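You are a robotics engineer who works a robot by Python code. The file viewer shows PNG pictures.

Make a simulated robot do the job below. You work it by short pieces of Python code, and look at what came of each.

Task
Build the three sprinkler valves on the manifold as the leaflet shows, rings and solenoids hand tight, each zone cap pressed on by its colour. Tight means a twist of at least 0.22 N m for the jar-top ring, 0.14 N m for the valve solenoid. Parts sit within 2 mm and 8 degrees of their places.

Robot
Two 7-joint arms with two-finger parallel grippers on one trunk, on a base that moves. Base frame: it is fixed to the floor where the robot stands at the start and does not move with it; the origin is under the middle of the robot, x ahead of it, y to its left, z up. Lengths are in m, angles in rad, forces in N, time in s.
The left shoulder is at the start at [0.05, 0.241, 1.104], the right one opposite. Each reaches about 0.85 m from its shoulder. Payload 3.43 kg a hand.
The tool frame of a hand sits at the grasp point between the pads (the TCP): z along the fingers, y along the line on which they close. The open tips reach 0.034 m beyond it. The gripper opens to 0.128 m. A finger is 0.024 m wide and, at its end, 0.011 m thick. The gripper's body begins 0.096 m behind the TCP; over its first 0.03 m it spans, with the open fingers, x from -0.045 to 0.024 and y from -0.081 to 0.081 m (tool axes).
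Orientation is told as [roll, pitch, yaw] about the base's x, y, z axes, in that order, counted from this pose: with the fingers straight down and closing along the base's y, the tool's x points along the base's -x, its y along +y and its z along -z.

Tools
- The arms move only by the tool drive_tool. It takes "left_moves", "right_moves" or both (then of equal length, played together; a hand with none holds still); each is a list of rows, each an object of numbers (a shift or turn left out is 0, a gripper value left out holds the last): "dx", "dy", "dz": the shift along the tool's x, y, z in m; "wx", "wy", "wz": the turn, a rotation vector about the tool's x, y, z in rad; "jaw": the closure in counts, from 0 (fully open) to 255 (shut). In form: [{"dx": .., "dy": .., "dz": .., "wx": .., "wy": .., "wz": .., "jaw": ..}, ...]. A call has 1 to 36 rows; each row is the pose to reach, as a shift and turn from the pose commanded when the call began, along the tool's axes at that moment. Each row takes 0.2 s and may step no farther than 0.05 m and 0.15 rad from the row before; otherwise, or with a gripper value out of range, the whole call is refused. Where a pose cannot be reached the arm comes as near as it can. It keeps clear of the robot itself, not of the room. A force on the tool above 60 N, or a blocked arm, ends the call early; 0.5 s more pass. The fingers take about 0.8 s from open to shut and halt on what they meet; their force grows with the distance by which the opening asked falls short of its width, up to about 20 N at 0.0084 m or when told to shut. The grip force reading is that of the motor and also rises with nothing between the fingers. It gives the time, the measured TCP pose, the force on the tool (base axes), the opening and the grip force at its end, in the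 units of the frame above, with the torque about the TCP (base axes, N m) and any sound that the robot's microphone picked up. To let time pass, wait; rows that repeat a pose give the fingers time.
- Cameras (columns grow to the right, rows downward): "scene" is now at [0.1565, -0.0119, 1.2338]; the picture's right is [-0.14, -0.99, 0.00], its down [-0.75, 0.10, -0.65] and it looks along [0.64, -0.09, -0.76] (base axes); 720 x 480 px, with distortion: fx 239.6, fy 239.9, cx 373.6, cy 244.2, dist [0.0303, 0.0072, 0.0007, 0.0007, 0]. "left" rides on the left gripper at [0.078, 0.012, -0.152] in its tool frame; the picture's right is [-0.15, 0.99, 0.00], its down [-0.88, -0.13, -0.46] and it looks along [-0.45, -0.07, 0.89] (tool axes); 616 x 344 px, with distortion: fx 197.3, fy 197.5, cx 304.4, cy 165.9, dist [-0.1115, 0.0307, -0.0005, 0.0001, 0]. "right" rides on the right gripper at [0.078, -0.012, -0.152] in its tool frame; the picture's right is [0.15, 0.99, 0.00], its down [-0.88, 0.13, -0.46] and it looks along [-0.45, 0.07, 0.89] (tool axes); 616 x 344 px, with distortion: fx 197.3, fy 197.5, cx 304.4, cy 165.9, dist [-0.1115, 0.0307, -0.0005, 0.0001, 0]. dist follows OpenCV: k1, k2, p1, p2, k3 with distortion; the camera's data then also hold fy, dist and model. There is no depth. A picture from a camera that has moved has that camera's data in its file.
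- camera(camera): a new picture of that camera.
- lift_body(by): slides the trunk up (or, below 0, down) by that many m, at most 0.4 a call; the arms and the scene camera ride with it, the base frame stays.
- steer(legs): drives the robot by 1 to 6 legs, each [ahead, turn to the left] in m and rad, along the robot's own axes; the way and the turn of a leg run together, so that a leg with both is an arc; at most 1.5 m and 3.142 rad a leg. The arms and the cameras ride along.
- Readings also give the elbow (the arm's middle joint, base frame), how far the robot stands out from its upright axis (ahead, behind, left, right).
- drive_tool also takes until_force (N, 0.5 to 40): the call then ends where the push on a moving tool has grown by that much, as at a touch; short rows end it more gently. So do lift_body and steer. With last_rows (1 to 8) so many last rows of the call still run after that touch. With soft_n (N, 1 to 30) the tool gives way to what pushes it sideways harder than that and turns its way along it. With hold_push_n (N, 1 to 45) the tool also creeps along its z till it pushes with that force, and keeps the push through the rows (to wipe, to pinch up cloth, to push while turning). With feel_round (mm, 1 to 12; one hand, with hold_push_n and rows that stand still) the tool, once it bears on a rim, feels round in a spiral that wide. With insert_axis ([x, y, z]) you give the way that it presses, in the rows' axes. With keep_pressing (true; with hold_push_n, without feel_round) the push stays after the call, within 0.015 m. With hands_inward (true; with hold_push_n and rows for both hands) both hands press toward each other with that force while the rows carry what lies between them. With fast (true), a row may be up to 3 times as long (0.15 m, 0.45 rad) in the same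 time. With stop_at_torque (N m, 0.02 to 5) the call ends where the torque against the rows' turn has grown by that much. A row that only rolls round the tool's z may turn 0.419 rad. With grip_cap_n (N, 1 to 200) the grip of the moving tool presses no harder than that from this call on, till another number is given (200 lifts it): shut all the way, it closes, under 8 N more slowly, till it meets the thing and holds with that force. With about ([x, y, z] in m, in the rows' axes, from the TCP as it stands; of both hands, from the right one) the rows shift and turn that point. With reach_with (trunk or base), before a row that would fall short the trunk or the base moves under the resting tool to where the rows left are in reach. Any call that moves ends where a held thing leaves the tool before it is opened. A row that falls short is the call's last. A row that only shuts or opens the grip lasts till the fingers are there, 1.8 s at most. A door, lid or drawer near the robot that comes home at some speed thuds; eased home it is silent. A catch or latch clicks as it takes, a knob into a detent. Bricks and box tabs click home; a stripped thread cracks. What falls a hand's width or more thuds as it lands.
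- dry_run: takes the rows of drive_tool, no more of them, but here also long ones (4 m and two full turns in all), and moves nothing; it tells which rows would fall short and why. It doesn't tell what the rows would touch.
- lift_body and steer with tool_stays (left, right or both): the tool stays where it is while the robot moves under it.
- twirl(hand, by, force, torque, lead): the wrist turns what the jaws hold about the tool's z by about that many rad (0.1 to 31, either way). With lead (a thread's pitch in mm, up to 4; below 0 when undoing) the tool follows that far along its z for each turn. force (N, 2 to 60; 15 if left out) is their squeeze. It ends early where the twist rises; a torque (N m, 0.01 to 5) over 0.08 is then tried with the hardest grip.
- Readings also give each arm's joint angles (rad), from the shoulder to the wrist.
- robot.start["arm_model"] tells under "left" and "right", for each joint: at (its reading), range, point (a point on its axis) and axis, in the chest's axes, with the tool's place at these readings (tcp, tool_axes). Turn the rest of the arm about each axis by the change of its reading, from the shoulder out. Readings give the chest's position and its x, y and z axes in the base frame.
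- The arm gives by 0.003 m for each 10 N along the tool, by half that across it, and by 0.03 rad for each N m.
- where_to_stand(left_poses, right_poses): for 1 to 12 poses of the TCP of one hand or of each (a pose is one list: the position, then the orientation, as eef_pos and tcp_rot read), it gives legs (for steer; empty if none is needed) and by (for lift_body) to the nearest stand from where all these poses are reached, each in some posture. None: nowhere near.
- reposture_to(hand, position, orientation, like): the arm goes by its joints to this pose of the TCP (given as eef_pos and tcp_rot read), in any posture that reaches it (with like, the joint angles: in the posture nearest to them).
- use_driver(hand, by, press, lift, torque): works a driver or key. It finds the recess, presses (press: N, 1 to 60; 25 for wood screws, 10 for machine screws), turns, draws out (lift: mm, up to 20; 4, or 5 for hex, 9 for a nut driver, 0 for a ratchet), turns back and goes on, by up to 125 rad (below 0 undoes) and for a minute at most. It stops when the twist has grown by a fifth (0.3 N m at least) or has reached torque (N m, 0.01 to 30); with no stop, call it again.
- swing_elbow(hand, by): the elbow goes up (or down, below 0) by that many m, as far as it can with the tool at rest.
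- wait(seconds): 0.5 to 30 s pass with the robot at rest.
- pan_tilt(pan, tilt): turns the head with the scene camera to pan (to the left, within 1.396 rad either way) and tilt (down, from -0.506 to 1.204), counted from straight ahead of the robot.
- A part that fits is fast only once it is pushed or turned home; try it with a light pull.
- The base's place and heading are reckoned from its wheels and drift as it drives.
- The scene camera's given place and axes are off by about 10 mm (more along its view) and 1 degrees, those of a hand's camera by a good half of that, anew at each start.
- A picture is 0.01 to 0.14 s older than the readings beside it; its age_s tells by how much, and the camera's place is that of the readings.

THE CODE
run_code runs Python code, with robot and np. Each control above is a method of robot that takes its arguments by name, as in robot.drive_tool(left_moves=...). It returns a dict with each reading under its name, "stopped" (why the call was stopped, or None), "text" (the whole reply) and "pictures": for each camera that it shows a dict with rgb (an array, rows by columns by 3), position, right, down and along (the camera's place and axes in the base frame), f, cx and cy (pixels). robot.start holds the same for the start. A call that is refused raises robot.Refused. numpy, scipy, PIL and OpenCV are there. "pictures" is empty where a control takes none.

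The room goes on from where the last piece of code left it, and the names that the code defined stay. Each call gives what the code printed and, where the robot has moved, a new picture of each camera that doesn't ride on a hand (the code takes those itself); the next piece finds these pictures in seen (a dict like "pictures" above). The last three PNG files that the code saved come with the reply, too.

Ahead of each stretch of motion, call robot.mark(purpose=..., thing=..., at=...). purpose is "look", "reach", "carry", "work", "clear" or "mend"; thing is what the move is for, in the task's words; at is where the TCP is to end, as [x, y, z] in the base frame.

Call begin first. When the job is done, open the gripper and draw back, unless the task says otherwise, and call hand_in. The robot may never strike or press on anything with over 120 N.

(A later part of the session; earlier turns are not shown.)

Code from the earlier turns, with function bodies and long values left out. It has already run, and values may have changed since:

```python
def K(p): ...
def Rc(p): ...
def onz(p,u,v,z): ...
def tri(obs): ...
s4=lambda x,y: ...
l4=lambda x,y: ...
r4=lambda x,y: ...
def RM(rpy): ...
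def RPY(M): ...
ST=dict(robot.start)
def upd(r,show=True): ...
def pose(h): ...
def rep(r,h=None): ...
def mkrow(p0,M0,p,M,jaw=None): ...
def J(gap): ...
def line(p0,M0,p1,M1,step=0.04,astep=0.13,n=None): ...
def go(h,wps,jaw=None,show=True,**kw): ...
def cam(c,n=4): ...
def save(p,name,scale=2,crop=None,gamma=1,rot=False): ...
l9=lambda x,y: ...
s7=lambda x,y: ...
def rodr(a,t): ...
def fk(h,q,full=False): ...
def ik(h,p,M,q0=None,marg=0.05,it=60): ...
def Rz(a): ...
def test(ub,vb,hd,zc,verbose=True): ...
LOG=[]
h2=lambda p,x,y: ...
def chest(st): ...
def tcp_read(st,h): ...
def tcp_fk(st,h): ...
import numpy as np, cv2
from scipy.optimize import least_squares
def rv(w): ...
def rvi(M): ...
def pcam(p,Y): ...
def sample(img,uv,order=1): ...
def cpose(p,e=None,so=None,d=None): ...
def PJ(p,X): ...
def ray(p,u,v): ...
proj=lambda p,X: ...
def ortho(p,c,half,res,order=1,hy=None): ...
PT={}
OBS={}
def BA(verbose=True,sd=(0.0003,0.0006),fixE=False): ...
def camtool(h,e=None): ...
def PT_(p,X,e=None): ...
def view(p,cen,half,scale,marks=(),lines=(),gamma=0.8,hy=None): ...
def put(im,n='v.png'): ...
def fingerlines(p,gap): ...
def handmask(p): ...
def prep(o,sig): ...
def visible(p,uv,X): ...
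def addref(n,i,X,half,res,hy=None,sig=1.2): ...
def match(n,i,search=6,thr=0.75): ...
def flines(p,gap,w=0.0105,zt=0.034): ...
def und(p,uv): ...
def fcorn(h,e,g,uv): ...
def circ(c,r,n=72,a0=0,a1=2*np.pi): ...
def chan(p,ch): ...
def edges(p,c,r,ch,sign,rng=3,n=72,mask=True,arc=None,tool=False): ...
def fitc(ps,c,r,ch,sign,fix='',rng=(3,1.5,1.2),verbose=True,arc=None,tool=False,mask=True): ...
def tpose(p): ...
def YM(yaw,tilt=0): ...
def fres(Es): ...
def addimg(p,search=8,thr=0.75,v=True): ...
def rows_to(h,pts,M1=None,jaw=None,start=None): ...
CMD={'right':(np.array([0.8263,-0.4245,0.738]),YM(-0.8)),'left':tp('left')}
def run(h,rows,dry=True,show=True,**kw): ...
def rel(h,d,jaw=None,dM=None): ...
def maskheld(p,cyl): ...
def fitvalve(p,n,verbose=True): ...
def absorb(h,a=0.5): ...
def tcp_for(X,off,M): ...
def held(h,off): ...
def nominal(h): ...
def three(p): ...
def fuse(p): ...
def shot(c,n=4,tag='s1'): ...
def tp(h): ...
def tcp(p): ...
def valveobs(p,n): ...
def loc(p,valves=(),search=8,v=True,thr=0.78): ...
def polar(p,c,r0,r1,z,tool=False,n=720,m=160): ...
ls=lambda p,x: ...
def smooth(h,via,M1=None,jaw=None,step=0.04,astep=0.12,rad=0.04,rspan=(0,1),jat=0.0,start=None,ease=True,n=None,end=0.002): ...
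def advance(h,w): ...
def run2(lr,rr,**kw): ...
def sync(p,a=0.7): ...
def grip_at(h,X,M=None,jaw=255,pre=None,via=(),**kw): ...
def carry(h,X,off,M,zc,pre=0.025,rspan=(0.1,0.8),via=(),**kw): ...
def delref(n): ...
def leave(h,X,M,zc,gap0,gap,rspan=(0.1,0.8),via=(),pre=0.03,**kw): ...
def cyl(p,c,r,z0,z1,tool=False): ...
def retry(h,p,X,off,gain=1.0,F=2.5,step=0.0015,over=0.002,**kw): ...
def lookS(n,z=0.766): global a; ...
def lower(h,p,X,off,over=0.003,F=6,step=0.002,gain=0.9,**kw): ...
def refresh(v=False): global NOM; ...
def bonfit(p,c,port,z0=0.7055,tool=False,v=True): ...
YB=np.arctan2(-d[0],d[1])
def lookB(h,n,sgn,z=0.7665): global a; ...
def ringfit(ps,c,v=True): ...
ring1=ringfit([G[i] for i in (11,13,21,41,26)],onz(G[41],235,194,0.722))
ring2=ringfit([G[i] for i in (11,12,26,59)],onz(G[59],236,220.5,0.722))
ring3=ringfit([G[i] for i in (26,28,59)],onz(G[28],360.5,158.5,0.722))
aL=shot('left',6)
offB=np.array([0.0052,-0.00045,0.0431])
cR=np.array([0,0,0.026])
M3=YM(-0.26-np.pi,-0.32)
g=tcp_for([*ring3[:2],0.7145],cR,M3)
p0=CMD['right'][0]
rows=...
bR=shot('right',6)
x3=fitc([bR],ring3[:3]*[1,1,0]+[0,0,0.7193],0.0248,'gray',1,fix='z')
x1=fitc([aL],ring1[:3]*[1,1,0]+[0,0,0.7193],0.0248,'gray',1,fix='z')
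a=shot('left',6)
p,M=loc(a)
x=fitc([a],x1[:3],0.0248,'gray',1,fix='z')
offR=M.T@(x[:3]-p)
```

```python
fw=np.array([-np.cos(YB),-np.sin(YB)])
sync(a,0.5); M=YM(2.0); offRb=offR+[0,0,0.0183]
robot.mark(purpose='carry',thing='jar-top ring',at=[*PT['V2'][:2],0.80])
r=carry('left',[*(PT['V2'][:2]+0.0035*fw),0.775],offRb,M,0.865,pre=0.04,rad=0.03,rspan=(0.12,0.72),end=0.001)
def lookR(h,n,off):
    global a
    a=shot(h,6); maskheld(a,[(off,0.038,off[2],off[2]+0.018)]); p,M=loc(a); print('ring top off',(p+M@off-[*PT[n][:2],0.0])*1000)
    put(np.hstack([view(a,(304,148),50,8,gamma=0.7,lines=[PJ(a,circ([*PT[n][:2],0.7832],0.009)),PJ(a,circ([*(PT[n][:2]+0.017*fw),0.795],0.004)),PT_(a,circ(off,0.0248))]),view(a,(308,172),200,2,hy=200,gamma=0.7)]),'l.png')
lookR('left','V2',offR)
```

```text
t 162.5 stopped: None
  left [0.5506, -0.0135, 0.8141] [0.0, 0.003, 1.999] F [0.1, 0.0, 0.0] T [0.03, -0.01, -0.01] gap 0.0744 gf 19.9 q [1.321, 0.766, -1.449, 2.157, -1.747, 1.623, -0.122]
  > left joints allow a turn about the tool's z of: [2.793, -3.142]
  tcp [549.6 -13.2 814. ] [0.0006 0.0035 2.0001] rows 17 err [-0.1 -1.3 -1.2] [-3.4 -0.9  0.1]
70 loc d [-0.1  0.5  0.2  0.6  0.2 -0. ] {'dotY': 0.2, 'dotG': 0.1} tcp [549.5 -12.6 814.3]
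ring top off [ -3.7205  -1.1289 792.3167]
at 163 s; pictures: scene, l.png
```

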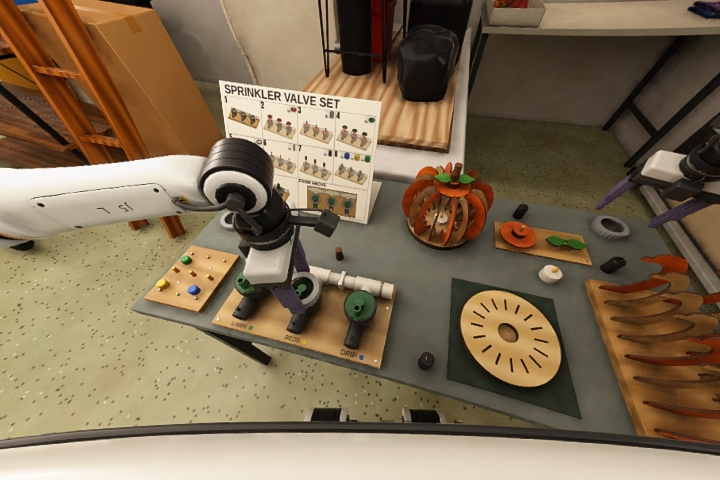

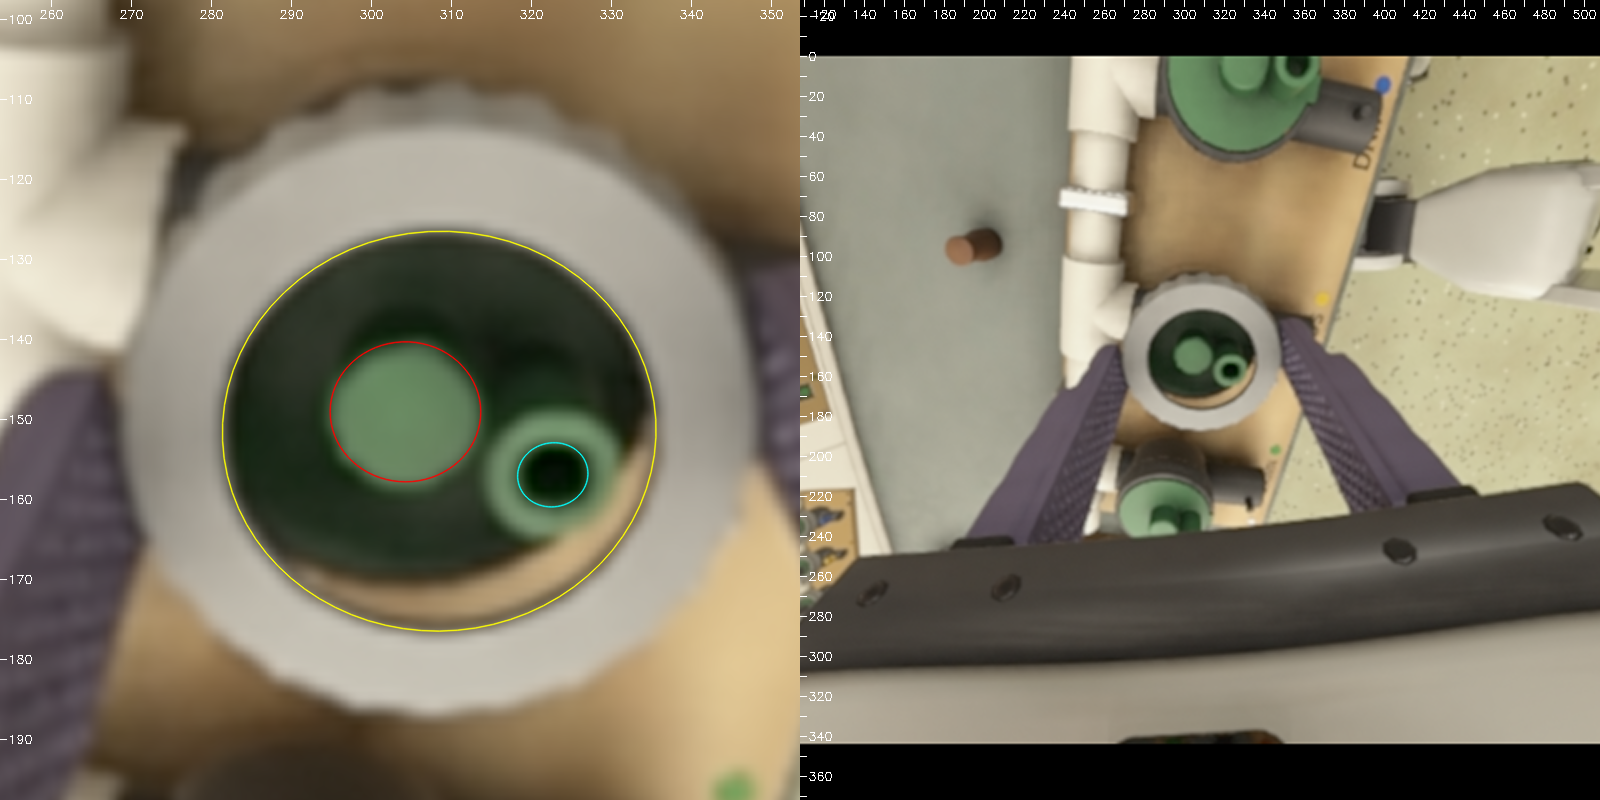

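```python
r=lower('left',a,[*PT['V2'][:2],0.775],offR,gain=0.92,F=5,over=0.001); lookR('left','V2',offR)
```

```text
shift [  3.7   1.1 -17.3]
t 164.7 stopped: stopped in row 8 (left hand): the force on the tool changed by as much as was asked; the commanded pose now lies on the row's line, as far along as the tool got
  left [0.5542, -0.0117, 0.8062] [0.0, 0.004, 1.999] F [0.7, -0.6, 0.7] T [-0.03, -0.03, -0.01] gap 0.0744 gf 19.8 q [1.307, 0.761, -1.459, 2.138, -1.768, 1.609, -0.134]
  > left joints allow a turn about the tool's z of: [2.793, -3.142]
  > stopped in row 8 (left hand): the force on the tool changed by as much as was asked; the commanded pose now lies on the row's line, as far along as the tool got
  tcp [553.  -12.  805.9] [0.0007 0.0036 2.    ] rows 11 err [0. 0. 0.] [0. 0. 0.]
71 loc d [ 0.2  0.2 -0.1  0.1 -0.3 -0. ] {'dotY': 0.2, 'dotG': 0.1} tcp [553.3 -11.8 805.8]
ring top off [  0.0941  -0.342  783.8774]
at 165 s; pictures: scene, l.png
```

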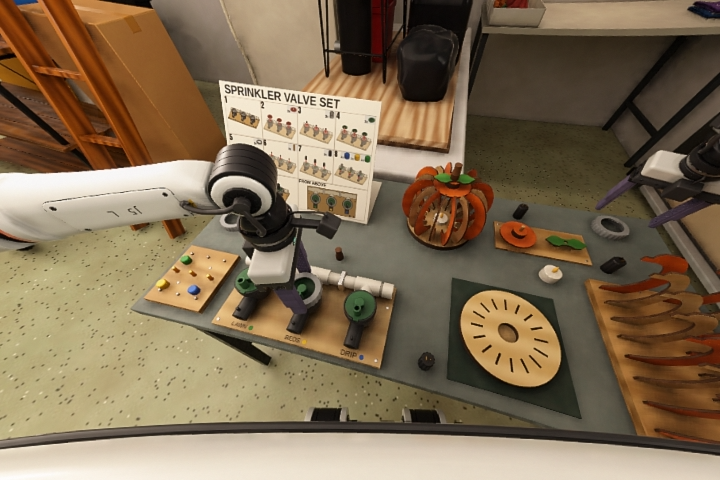

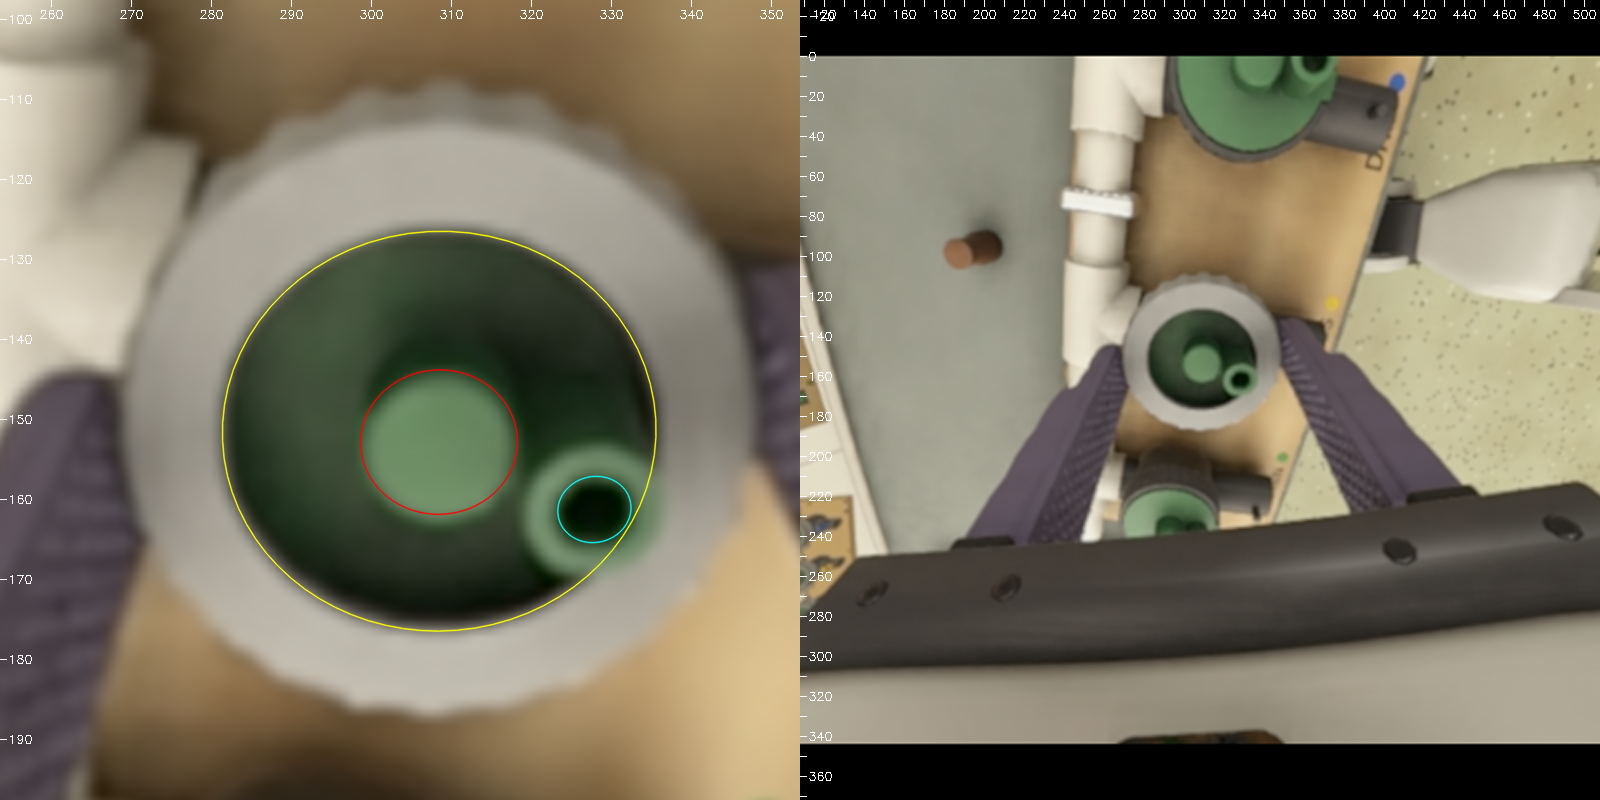

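```python
robot.mark(purpose='work',thing='jar-top ring',at=[*PT['V2'][:2],0.797])
rows=[dict(wz=0.145*k) for k in range(1,19)]
r=run('left',rows,dry=False,hold_push_n=3,stop_at_torque=0.25,about=[0.001,-0.0003,0.03]); lookR('left','V2',offR)
```

```text
t 168.7 stopped: None
  left [0.5536, -0.0122, 0.8046] [0.0, 0.004, -0.609] F [-3.0, 0.7, 1.1] T [0.03, 0.0, 0.01] gap 0.0744 gf 20.1 q [1.398, 0.756, -1.566, 2.133, -1.735, 1.548, -2.728]
  > left joints allow a turn about the tool's z of: [0.175, -5.76]
  tcp [554.4 -12.9 804.9] [ 0.0005  0.0055 -0.6094] rows 18 err [0. 0. 0.] [0. 0. 0.]
72 loc d [ 0.6  0.1 -0.5  0.5 -0.7  1.1] {'psFR': 0.5, 'dotB': 0.2, 'dotY': 0.5, 'dotG': 0.3, 'cFR': 0.3, 'BEDS': 0.1, 'DRIP': 0.1} tcp [555.2 -12.7 804.5]
ring top off [  0.1873   0.1427 782.5276]
at 169 s; pictures: scene, l.png
```

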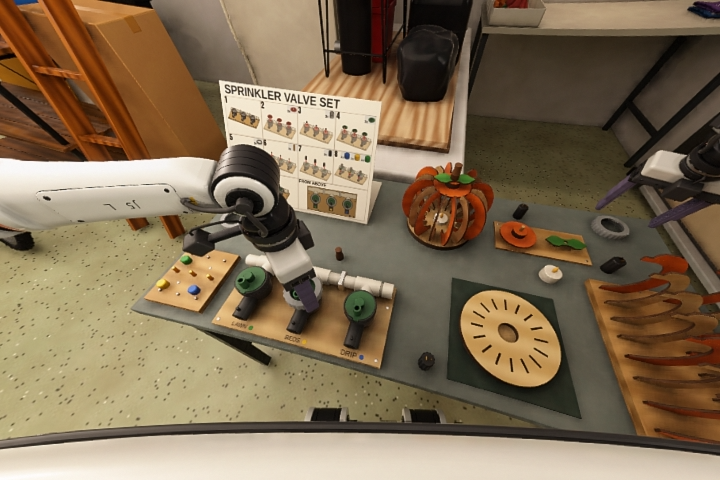

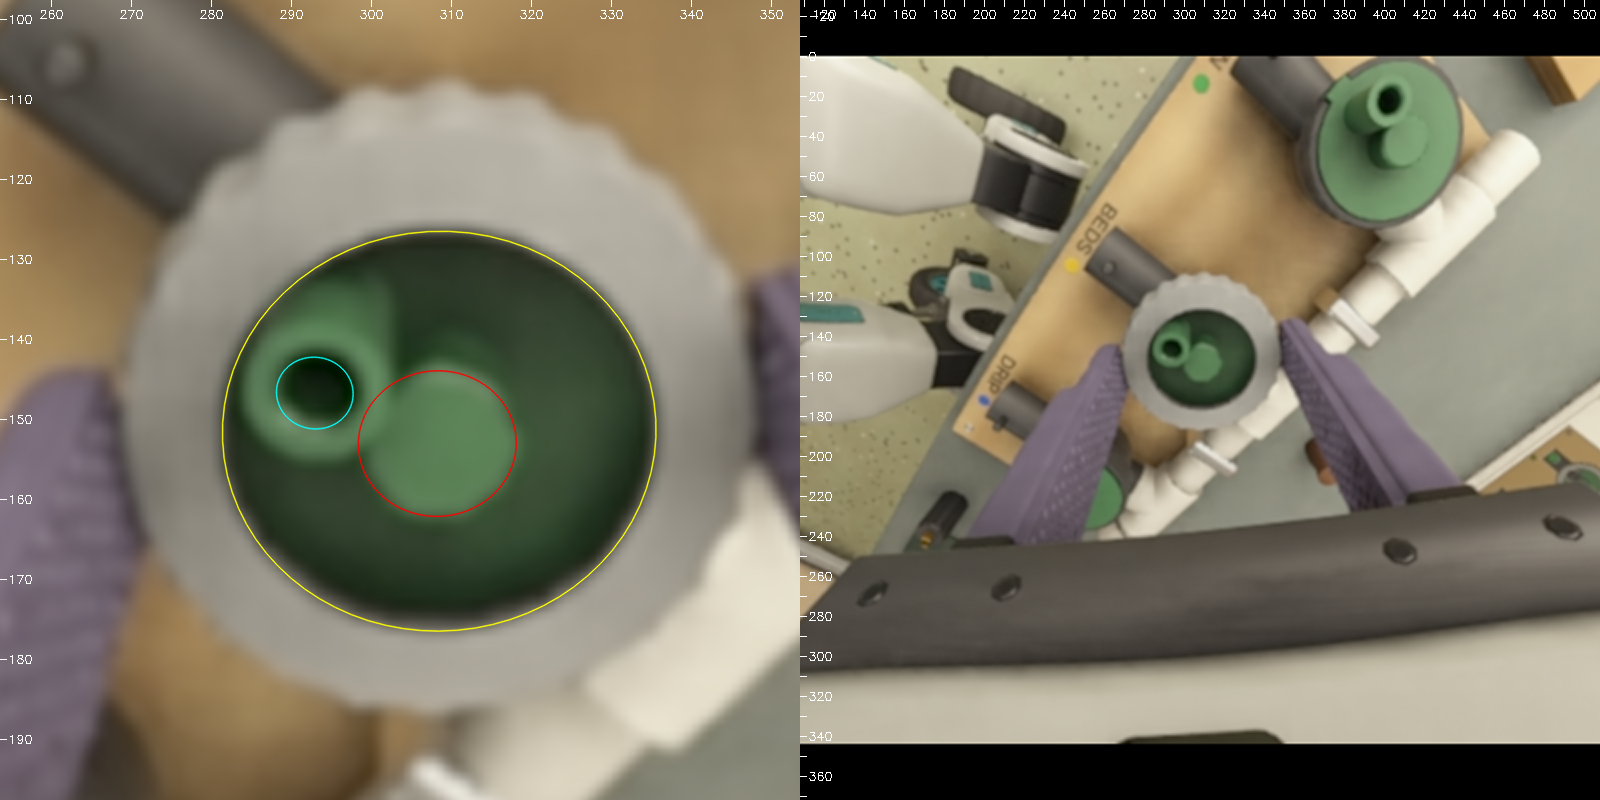

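```python
def regrip_back(h,p,n,back,gap,dz=0.0):
    t,M=tcp(p); d=np.r_[n-t[:2],dz]; p0,M0=CMD[h]
    # upright the tool as well
    lev=rv(np.cross(M[:,2],[0,0,-1.])); w=rel(h,d,J(gap),lev); rows=[rel(h,[0,0,0],J(gap)),w]
    k=int(np.ceil(abs(back)/0.4))
    for j in range(1,k+1): rows.append(mkrow(p0,M0,p0+d,lev@M0@rv([0,0,-back*j/k])))
    return run(h,rows)
r=regrip_back('left',a,PT['V2'][:2],2.8,0.084)
r=upd(robot.twirl(hand='left',by=22,force=15,torque=0.3,lead=3)); rep(r,'left'); CMD['left']=tp('left')
a=shot('left',6); p,M=loc(a); c=shot('scene',6)
x=fitc([a,c],np.r_[PT['V2'][:2],p[2]-0.022],0.0248,'gray',1,rng=(3,2,1.2))
put(np.hstack([view(a,(304,148),50,8,gamma=0.7,lines=[PJ(a,circ(x[:3],x[3]))]),view(c,(304,297),40,10,gamma=0.7)]),'l.png')
```

```text
t 171.4 stopped: None
  left [0.5537, -0.0118, 0.8041] [0.0, 0.006, 2.194] F [0.3, 0.4, -0.7] T [-0.04, 0.0, 0.02] gap 0.0842 gf 0.0 q [1.251, 0.757, -1.401, 2.143, -1.796, 1.644, 0.054]
  > left joints allow a turn about the tool's z of: [2.967, -2.967]
  tcp [552.5 -12.9 803.8] [-0.0015  0.0068  2.1943] rows 9 err [-0.7 -0.4 -1.1] [-4.2 -5.9  3.7]
t 238.6 stopped: the twist at the wrist rose to the torque asked for
  left [0.5541, -0.0128, 0.7963] [0.0, 0.014, 2.719] F [-0.1, -0.5, -0.6] T [0.01, -0.04, -0.01] gap 0.0921 gf 0.0 q [1.023, 0.716, -1.171, 2.147, -1.916, 1.789, 0.529]
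  > fingers rolled: 16.127
  > strokes: 8
  > stopped: the twist at the wrist rose to the torque asked for
73 loc d [ 0.   0.5  0.1  0.7 -0.1  0.1] {'ptRR': 0.7, 'dotG': 0.3} tcp [552.3 -12.8 796.5]
circle [553.54 -12.96 774.64  25.14] n [65, 46] med 0.07
at 239 s; pictures: scene, l.png
```

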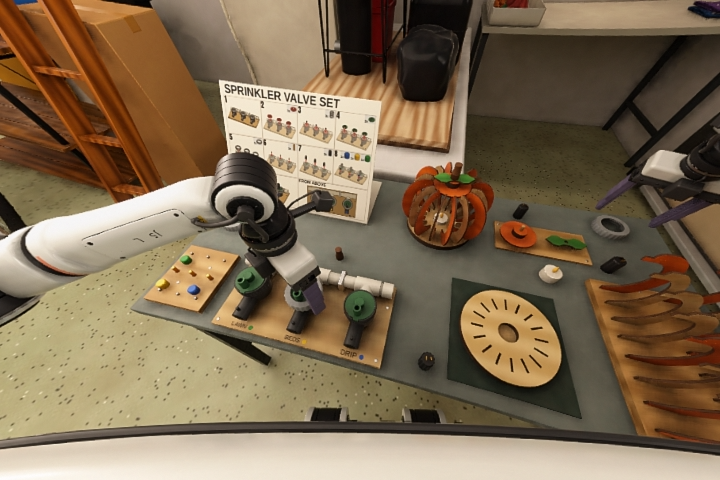

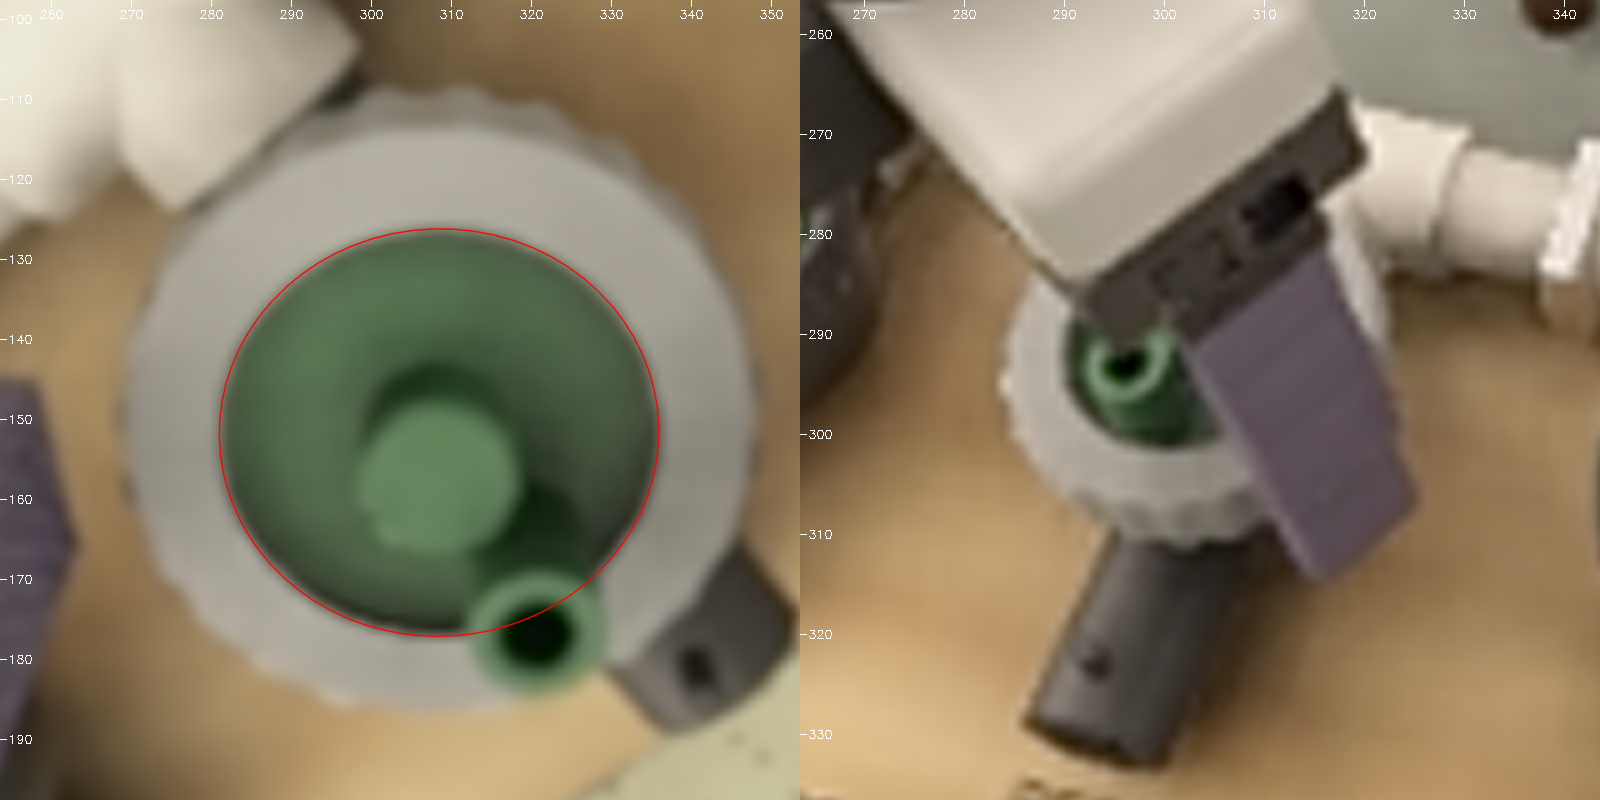

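```python
print(ST['left_elbow'],ST['chest position'])
sync(a,0.6); p0=CMD['left'][0]
robot.mark(purpose='reach',thing='jar-top ring',at=[*ring2[:2],0.74])
r=run('left',smooth('left',[np.r_[p0[:2],0.865],(*ring2[:2],0.865),(*ring2[:2],0.775)],YM(2.5),jaw=J(0.096),rspan=(0.2,0.8),end=0.001))
print(ST['left_elbow'])
a=shot('left',6); p,M=loc(a); c=shot('scene',6)
x=fitc([a],np.r_[ring2[:2],0.7193],0.0248,'gray',1,fix='z')
put(np.hstack([view(a,(304,140),50,8,gamma=0.7,lines=[PJ(a,circ(x[:3],x[3]))]),view(c,(304,297),40,10,gamma=0.7)]),'l.png')
```

```text
[0.3651, 0.2158, 0.969] [0.2667, -0.2786, 1.0924]
t 242.3 stopped: None
  left [0.6966, 0.3099, 0.7744] [-0.001, 0.001, 2.503] F [-0.7, 0.3, 0.0] T [0.0, 0.01, -0.03] gap 0.0961 gf 0.0 q [1.328, 0.614, -1.285, 0.709, -1.808, 1.513, -0.923]
  > left joints allow a turn about the tool's z of: [2.094, -3.84]
  tcp [695.7 309.4 774.3] [-0.001   0.0002  2.5019] rows 17 err [-1.5  0.9 -0.7] [ 0.7 -0.8  1.9]
[0.4133, 0.2097, 1.0331]
75 loc d [-0.1 -0.   0.   0.1  0.3  0.1] {} tcp [695.6 309.4 774.3]
circle [697.65 307.8  719.3   24.78] n [72] med 0.06
at 242 s; pictures: scene, l.png
```

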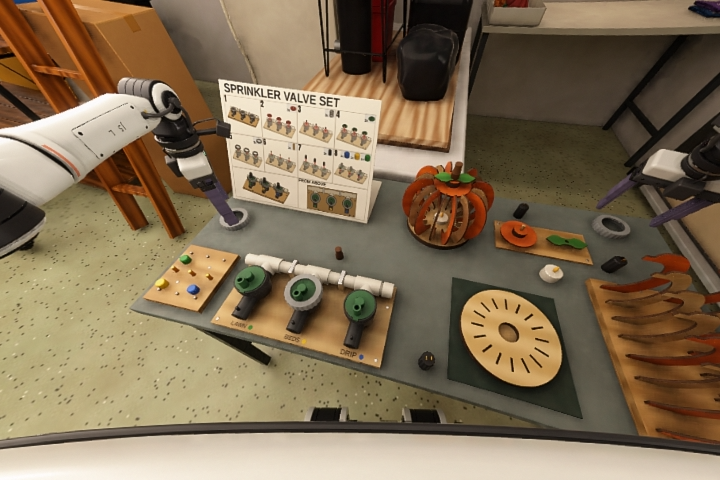

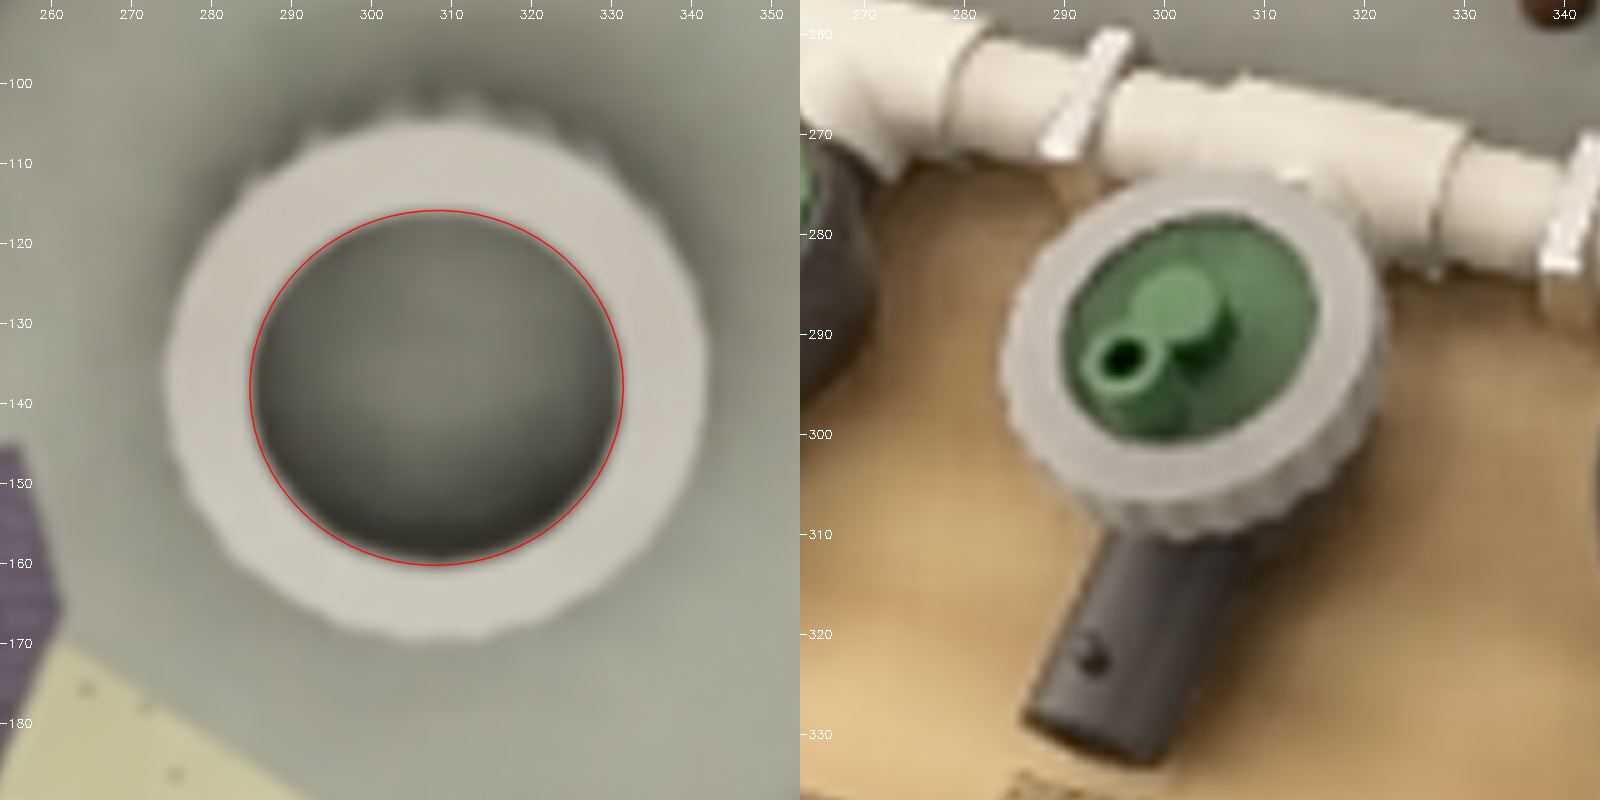

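```python
sync(a,0.8)
r=grip_at('left',[*x[:2],0.7405],YM(2.5))
a=shot('left',6); p,M=loc(a); x=fitc([a],x[:3],0.0248,'gray',1,fix='z'); offR=M.T@(x[:3]-p); print(offR)
assert 0.072<r['left_finger_gap']<0.077
sync(a,0.5); M=YM(2.5); offRb=offR+[0,0,0.0183]
robot.mark(purpose='carry',thing='jar-top ring',at=[*PT['V1'][:2],0.805])
r=carry('left',[*(PT['V1'][:2]+0.0035*fw),0.775],offRb,M,0.865,pre=0.04,rad=0.03,end=0.001)
lookR('left','V1',offR)
```

```text
t 244.6 stopped: None
  left [0.6991, 0.3076, 0.7425] [0.001, -0.001, 2.503] F [-0.7, -0.3, -0.5] T [0.01, 0.01, -0.02] gap 0.0744 gf 20.0 q [1.285, 0.574, -1.292, 0.639, -1.812, 1.449, -0.949]
  > left joints allow a turn about the tool's z of: [1.92, -4.014]
  tcp [698.1 307.5 742.2] [-0.0011 -0.0009  2.5028] rows 5 err [ 0.4 -0.3  1.7] [1.5 0.1 2.8]
77 loc d [ 0.  -0.3  0.1 -0.3  0.1  0.4] {'psFL': 0.1} tcp [698.1 307.1 742.3]
circle [697.47 307.99 719.3   25.06] n [72] med 0.08
[-0.001  -0.0003  0.023 ]
t 248.0 stopped: None
  left [0.5386, 0.1037, 0.8166] [0.001, -0.001, 2.503] F [-0.6, 0.4, -0.2] T [0.01, -0.03, 0.02] gap 0.0744 gf 19.4 q [1.203, 1.075, -1.279, 2.093, -1.738, 1.628, -0.007]
  > left joints allow a turn about the tool's z of: [2.967, -2.967]
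  tcp [536.5 104.1 816.1] [ 0.0003 -0.0015  2.5031] rows 15 err [-0.1  0.5 -0.2] [0.7 1.4 3.1]
78 no marks
ring top off [ -3.6117   0.0879 793.0622]
at 248 s; pictures: scene, l.png
```

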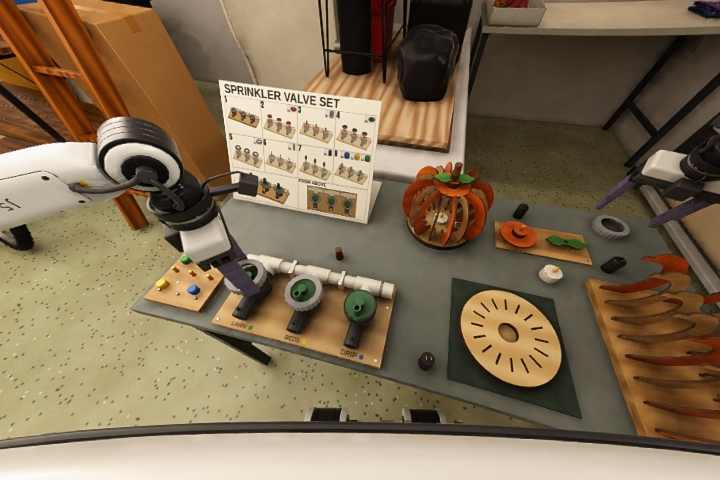

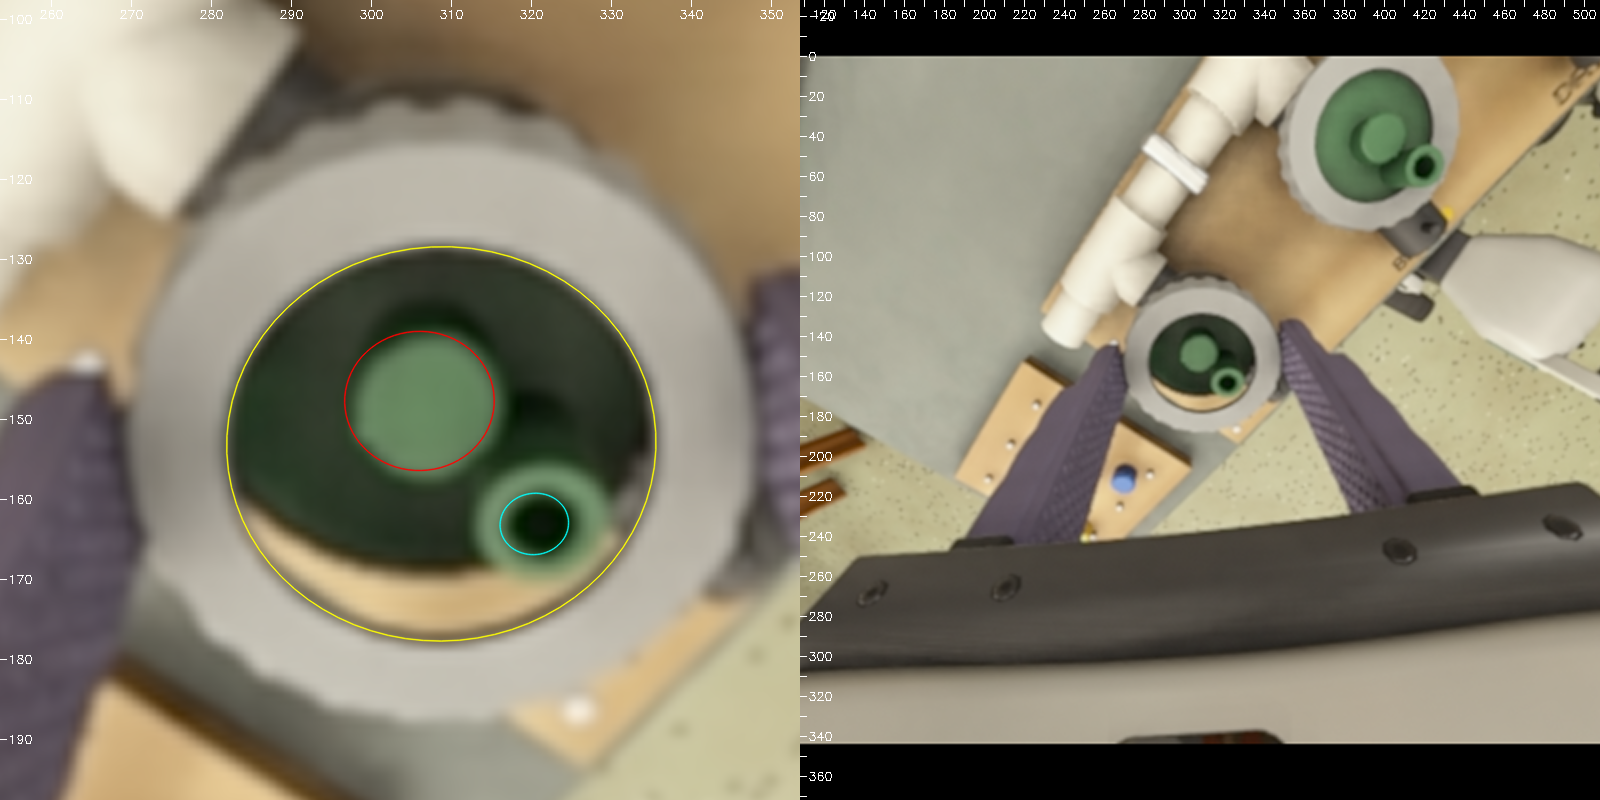

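```python
def portobs(p,n):
    nm='P%d'%n; X=PT.get(nm,np.r_[PT['V%d'%n][:2]+0.017*fw,0.7952]); uv=PJ(p,circ(X,0.006,8)); H,W=p['rgb'].shape[:2]
    t,M=cpose(p)
    if ((X-t)@M)[2]<0.05 or uv.min()<3 or uv[:,0].max()>W-4 or uv[:,1].max()>H-4: return False
    q=dict(p); q.pop('mask',None)
    if handmask(q)[uv[:,1].astype(int),uv[:,0].astype(int)].any(): return False
    try: x=fitc([p],X,0.0042,'gray',1,fix='z',mask=False,rng=(2,1.2,1),verbose=False)
    except Exception: return False
    if abs(x[3]-0.0042)>0.0007 or np.linalg.norm(x[:2]-X[:2])>0.0025: return False
    PT.setdefault(nm,X); OBS[(nm,p['id'])]=(PJ(p,x[:3]),0.25); return True
for n,i0 in((1,62),(2,58),(3,68)):
    print(n,[p['id'] for p in LOG[i0:] if portobs(p,n)])
_loc0=loc
def loc(p,valves=(),search=8,v=True,thr=0.78,ports=()):
    i=p['id']; got=addimg(p,search,thr,False)+['P%d'%n for n in ports if portobs(p,n)]
    if not got: 
        if v: print(i,'no marks')
        p['d']=np.zeros(6); return tcp(p)
    X=np.array([PT[n] for n in got]); uv=np.array([OBS[(n,i)][0] for n in got])
    def res(d):
        t,M=cpose(p,d=d); e=(pcam(p,(X-t)@M)-uv)/0.25; en=np.linalg.norm(e,axis=1,keepdims=True)+1e-9
        return np.r_[(e*np.sqrt(4*np.log1p(en**2/4))/en).ravel(),d/np.array([0.0005]*3+[0.001]*3)]
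    p['d']=least_squares(res,np.zeros(6),x_scale=0.001).x
    e=np.linalg.norm(PJ(p,X)-uv,axis=1)
    if v: print(i,'loc d',(p['d']*1000).round(1),{n:round(float(x),1) for n,x in zip(got,e) if not n.startswith('fl')},'tcp',(tcp(p)[0]*1000).round(1))
    return tcp(p)
refresh()
for n in(1,2,3): 
    d=PT['P%d'%n]-PT['V%d'%n]; print(n,PT['P%d'%n]*1000,np.hypot(*d[:2]),np.arctan2(-d[1],-d[0]))
p,M=loc(a,ports=(1,2,3)); print((p+M@offR-PT['V1'])*1000)
```

```text
1 [66, 67, 72, 74, 76, 78]
2 [59, 61, 62, 66, 67, 70, 71, 72, 73, 74, 76, 78]
3 [73, 74, 76]
{'left': array([  72.3,    6.7, -144. ]), 'right': array([  73.9,   -4.7, -143.2])} [array([539.5, 104.8, 761.8]), array([553.9, -12.4, 762.1]), array([ 568.7, -129.3,  762.3])]
1 [522.0548 102.7137 794.9261] 0.017522490245021168 0.11967708894182605
2 [536.73   -14.0828 794.6856] 0.01728741986214705 0.09708008404014894
3 [ 551.636  -131.5978  794.895 ] 0.017205192329924422 0.1356039257353799
78 loc d [ 0.2  0.4 -0.3  0.4 -0.2  0. ] {'P1': 0.0, 'P2': 0.1} tcp [536.9 104.7 815.8]
[-3.2232  0.7388 30.9236]
at 248 s; pictures: none, as the robot has not moved
```

```python
def lookR(h,n,off):
    global a
    a=shot(h,6); maskheld(a,[(off,0.038,off[2],off[2]+0.018)]); p,M=loc(a,ports=(1,2,3)); e=p+M@off-[*PT[n][:2],0.0]; print('ring top off',e*1000)
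    put(np.hstack([view(a,(304,148),50,8,gamma=0.7,lines=[PJ(a,circ([*PT[n][:2],0.7832],0.009)),PJ(a,circ(PT['P'+n[1]],0.004)),PT_(a,circ(off,0.0248))]),view(a,(308,172),200,2,hy=200,gamma=0.7)]),'l.png'); return e
r=lower('left',a,[*PT['V1'][:2],0.783],offR,gain=0.92,F=5,over=0.003); e=lookR('left','V1',offR)
assert np.hypot(*e[:2])<0.001 and e[2]<0.7852
robot.mark(purpose='work',thing='jar-top ring',at=[*PT['V1'][:2],0.798])
rows=[dict(wz=0.145*k) for k in range(1,20)]
r=run('left',rows,dry=False,hold_push_n=3,stop_at_torque=0.25,about=[*offR[:2],0.03]); e=lookR('left','V1',offR)
```

```text
shift [ 3.2 -0.7 -9.8]
t 250.3 stopped: stopped in row 8 (left hand): the force on the tool changed by as much as was asked; the commanded pose now lies on the row's line, as far along as the tool got
  left [0.5409, 0.1046, 0.807] [0.001, -0.001, 2.503] F [-0.3, -0.2, -0.3] T [0.0, -0.01, 0.0] gap 0.0744 gf 20.3 q [1.187, 1.061, -1.288, 2.079, -1.759, 1.613, -0.007]
  > left joints allow a turn about the tool's z of: [2.967, -2.967]
  > stopped in row 8 (left hand): the force on the tool changed by as much as was asked; the commanded pose now lies on the row's line, as far along as the tool got
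  tcp [539.2 103.4 806.7] [-0.0003 -0.0011  2.5027] rows 8 err [0. 0. 0.] [0. 0. 0.]
79 loc d [ 0.6 -0.  -0.2  0.  -0.4  0.1] {'P1': 0.0, 'P2': 0.1} tcp [539.9 103.4 806.5]
ring top off [ -0.2223  -0.5706 783.5329]
t 254.5 stopped: None
  left [0.5382, 0.1052, 0.8058] [0.001, 0.005, -0.254] F [-1.8, 0.9, 0.4] T [0.02, 0.13, 0.04] gap 0.0744 gf 20.4 q [1.23, 1.075, -1.346, 2.082, -1.745, 1.588, -2.765]
  > left joints allow a turn about the tool's z of: [0.175, -5.76]
  tcp [537.7 104.7 805.8] [ 0.0001  0.0059 -0.2548] rows 19 err [0. 0. 0.] [0. 0. 0.]
80 loc d [ 0.4  0.1 -0.4  0.5 -0.5  1.7] {'psFL': 0.3, 'psFR': 0.9, 'ptRR': 0.3, 'disc2': 0.1, 'disc3': 0.2, 'dotB': 0.2, 'dotY': 0.1, 'dotG': 0.1, 'cFR': 0.2, 'LAWN': 0.1, 'BEDS': 0.0, 'DRIP': 0.1, 'tW': 0.2, 'P1': 0.2, 'P3': 0.1} tcp [538.2 104.9 805.5]
ring top off [ -0.4457  -0.3685 782.4752]
at 255 s; pictures: scene, l.png
```

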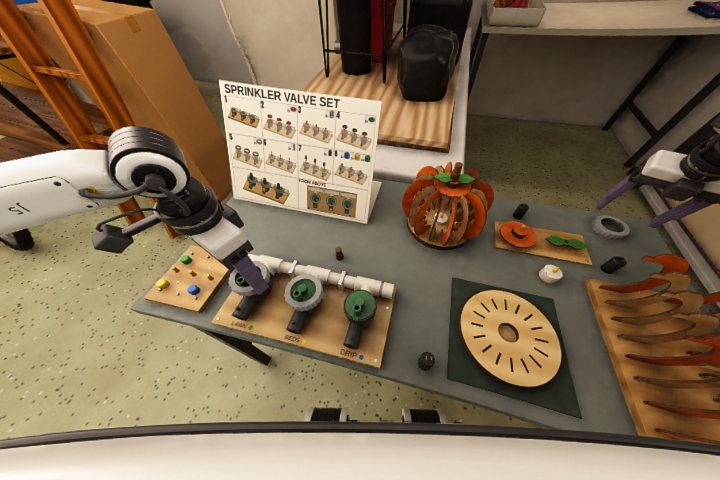

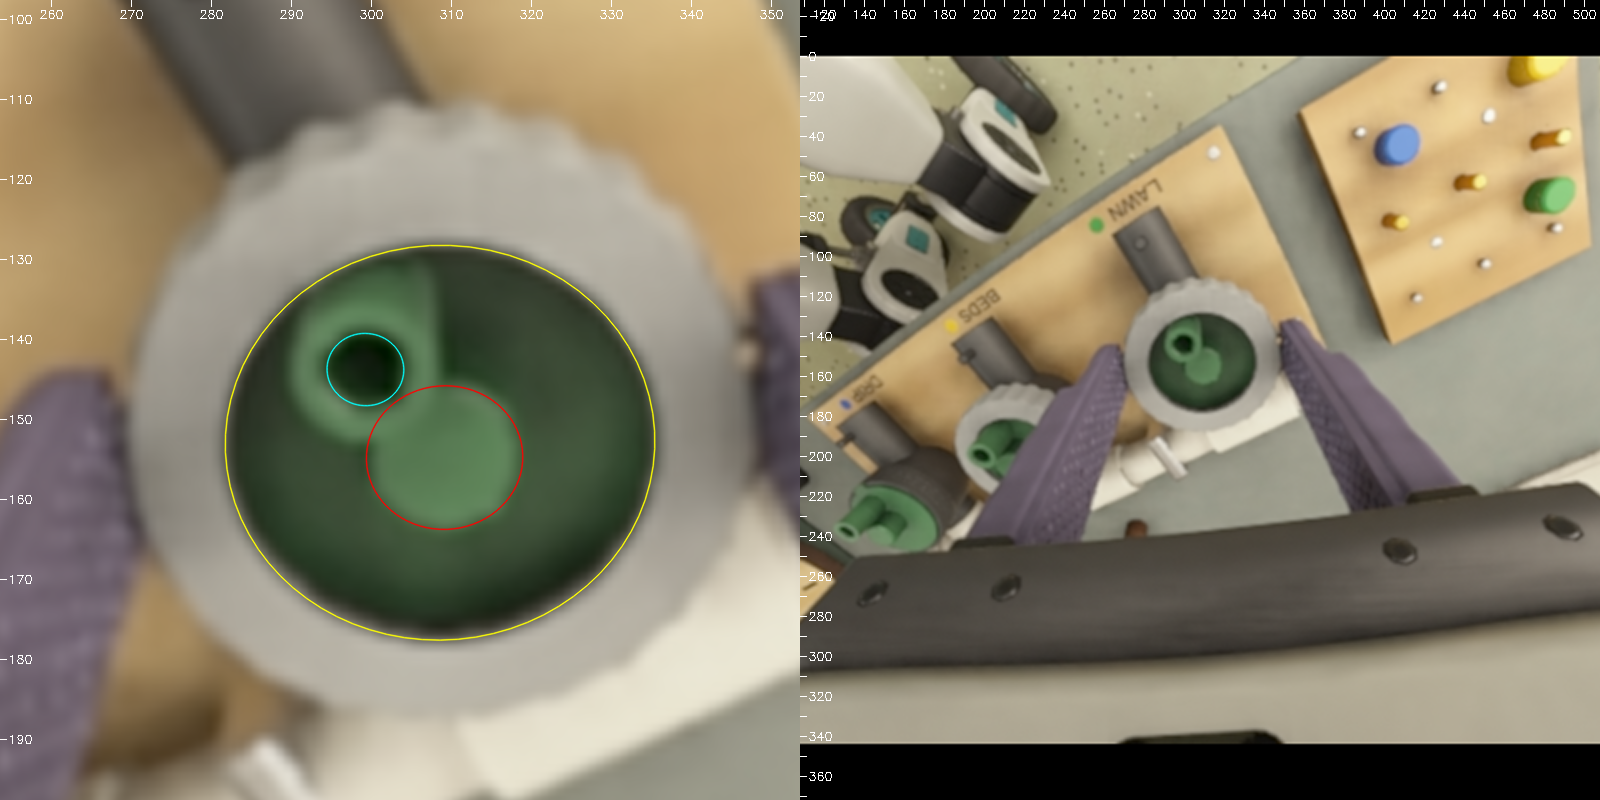

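```python
r=regrip_back('left',a,PT['V1'][:2],2.8,0.084,dz=-0.0005)
r=upd(robot.twirl(hand='left',by=22,force=15,torque=0.3,lead=3)); rep(r,'left'); CMD['left']=tp('left'); print(ST['left_elbow'],ST['chest position'])
a=shot('left',6); p,M=loc(a,ports=(1,2,3)); c=shot('scene',6)
x=fitc([a],np.r_[PT['V1'][:2],0.7746],0.025,'gray',1,fix='r',rng=(3,2,1.2))
put(np.hstack([view(a,(304,148),50,8,gamma=0.7,lines=[PJ(a,circ([*PT['V1'][:2],0.7746],0.025))]),view(c,(254,280),40,10,gamma=0.7)]),'l.png')
```

```text
t 257.2 stopped: None
  left [0.539, 0.1056, 0.8038] [-0.001, 0.002, 2.55] F [0.0, -0.1, 0.6] T [0.0, -0.02, -0.01] gap 0.0832 gf 0.1 q [1.117, 1.056, -1.213, 2.079, -1.784, 1.637, 0.028]
  > left joints allow a turn about the tool's z of: [2.967, -2.967]
  tcp [539.4 104.7 803.7] [-0.0016  0.0016  2.5491] rows 9 err [ 0.4  0.2 -1.6] [ 1.  -2.7  3.9]
t 324.4 stopped: the twist at the wrist rose to the torque asked for
  left [0.5387, 0.1052, 0.7969] [0.008, 0.018, -3.085] F [0.0, 0.0, 0.0] T [0.02, -0.02, 0.05] gap 0.0922 gf 0.1 q [0.829, 0.993, -0.888, 2.089, -1.894, 1.759, 0.627]
  > fingers rolled: 15.673
  > strokes: 8
  > stopped: the twist at the wrist rose to the torque asked for
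[0.2789, 0.2515, 0.9788] [0.2689, -0.2788, 1.0913]
81 loc d [-0.2  0.3 -0.1  0.3  0.1 -0.4] {'psFL': 0.2, 'psRL': 0.1, 'psRR': 3.9, 'ptRR': 0.3, 'dotG': 0.2, 'cFR': 0.9, 'tW': 0.1, 'tcFL': 0.2, 'P1': 0.1, 'P2': 0.1, 'P3': 0.1} tcp [538.1 104.5 797. ]
circle [539.61 104.5  775.79  25.  ] n [66] med 0.06
at 324 s; pictures: scene, l.png
```

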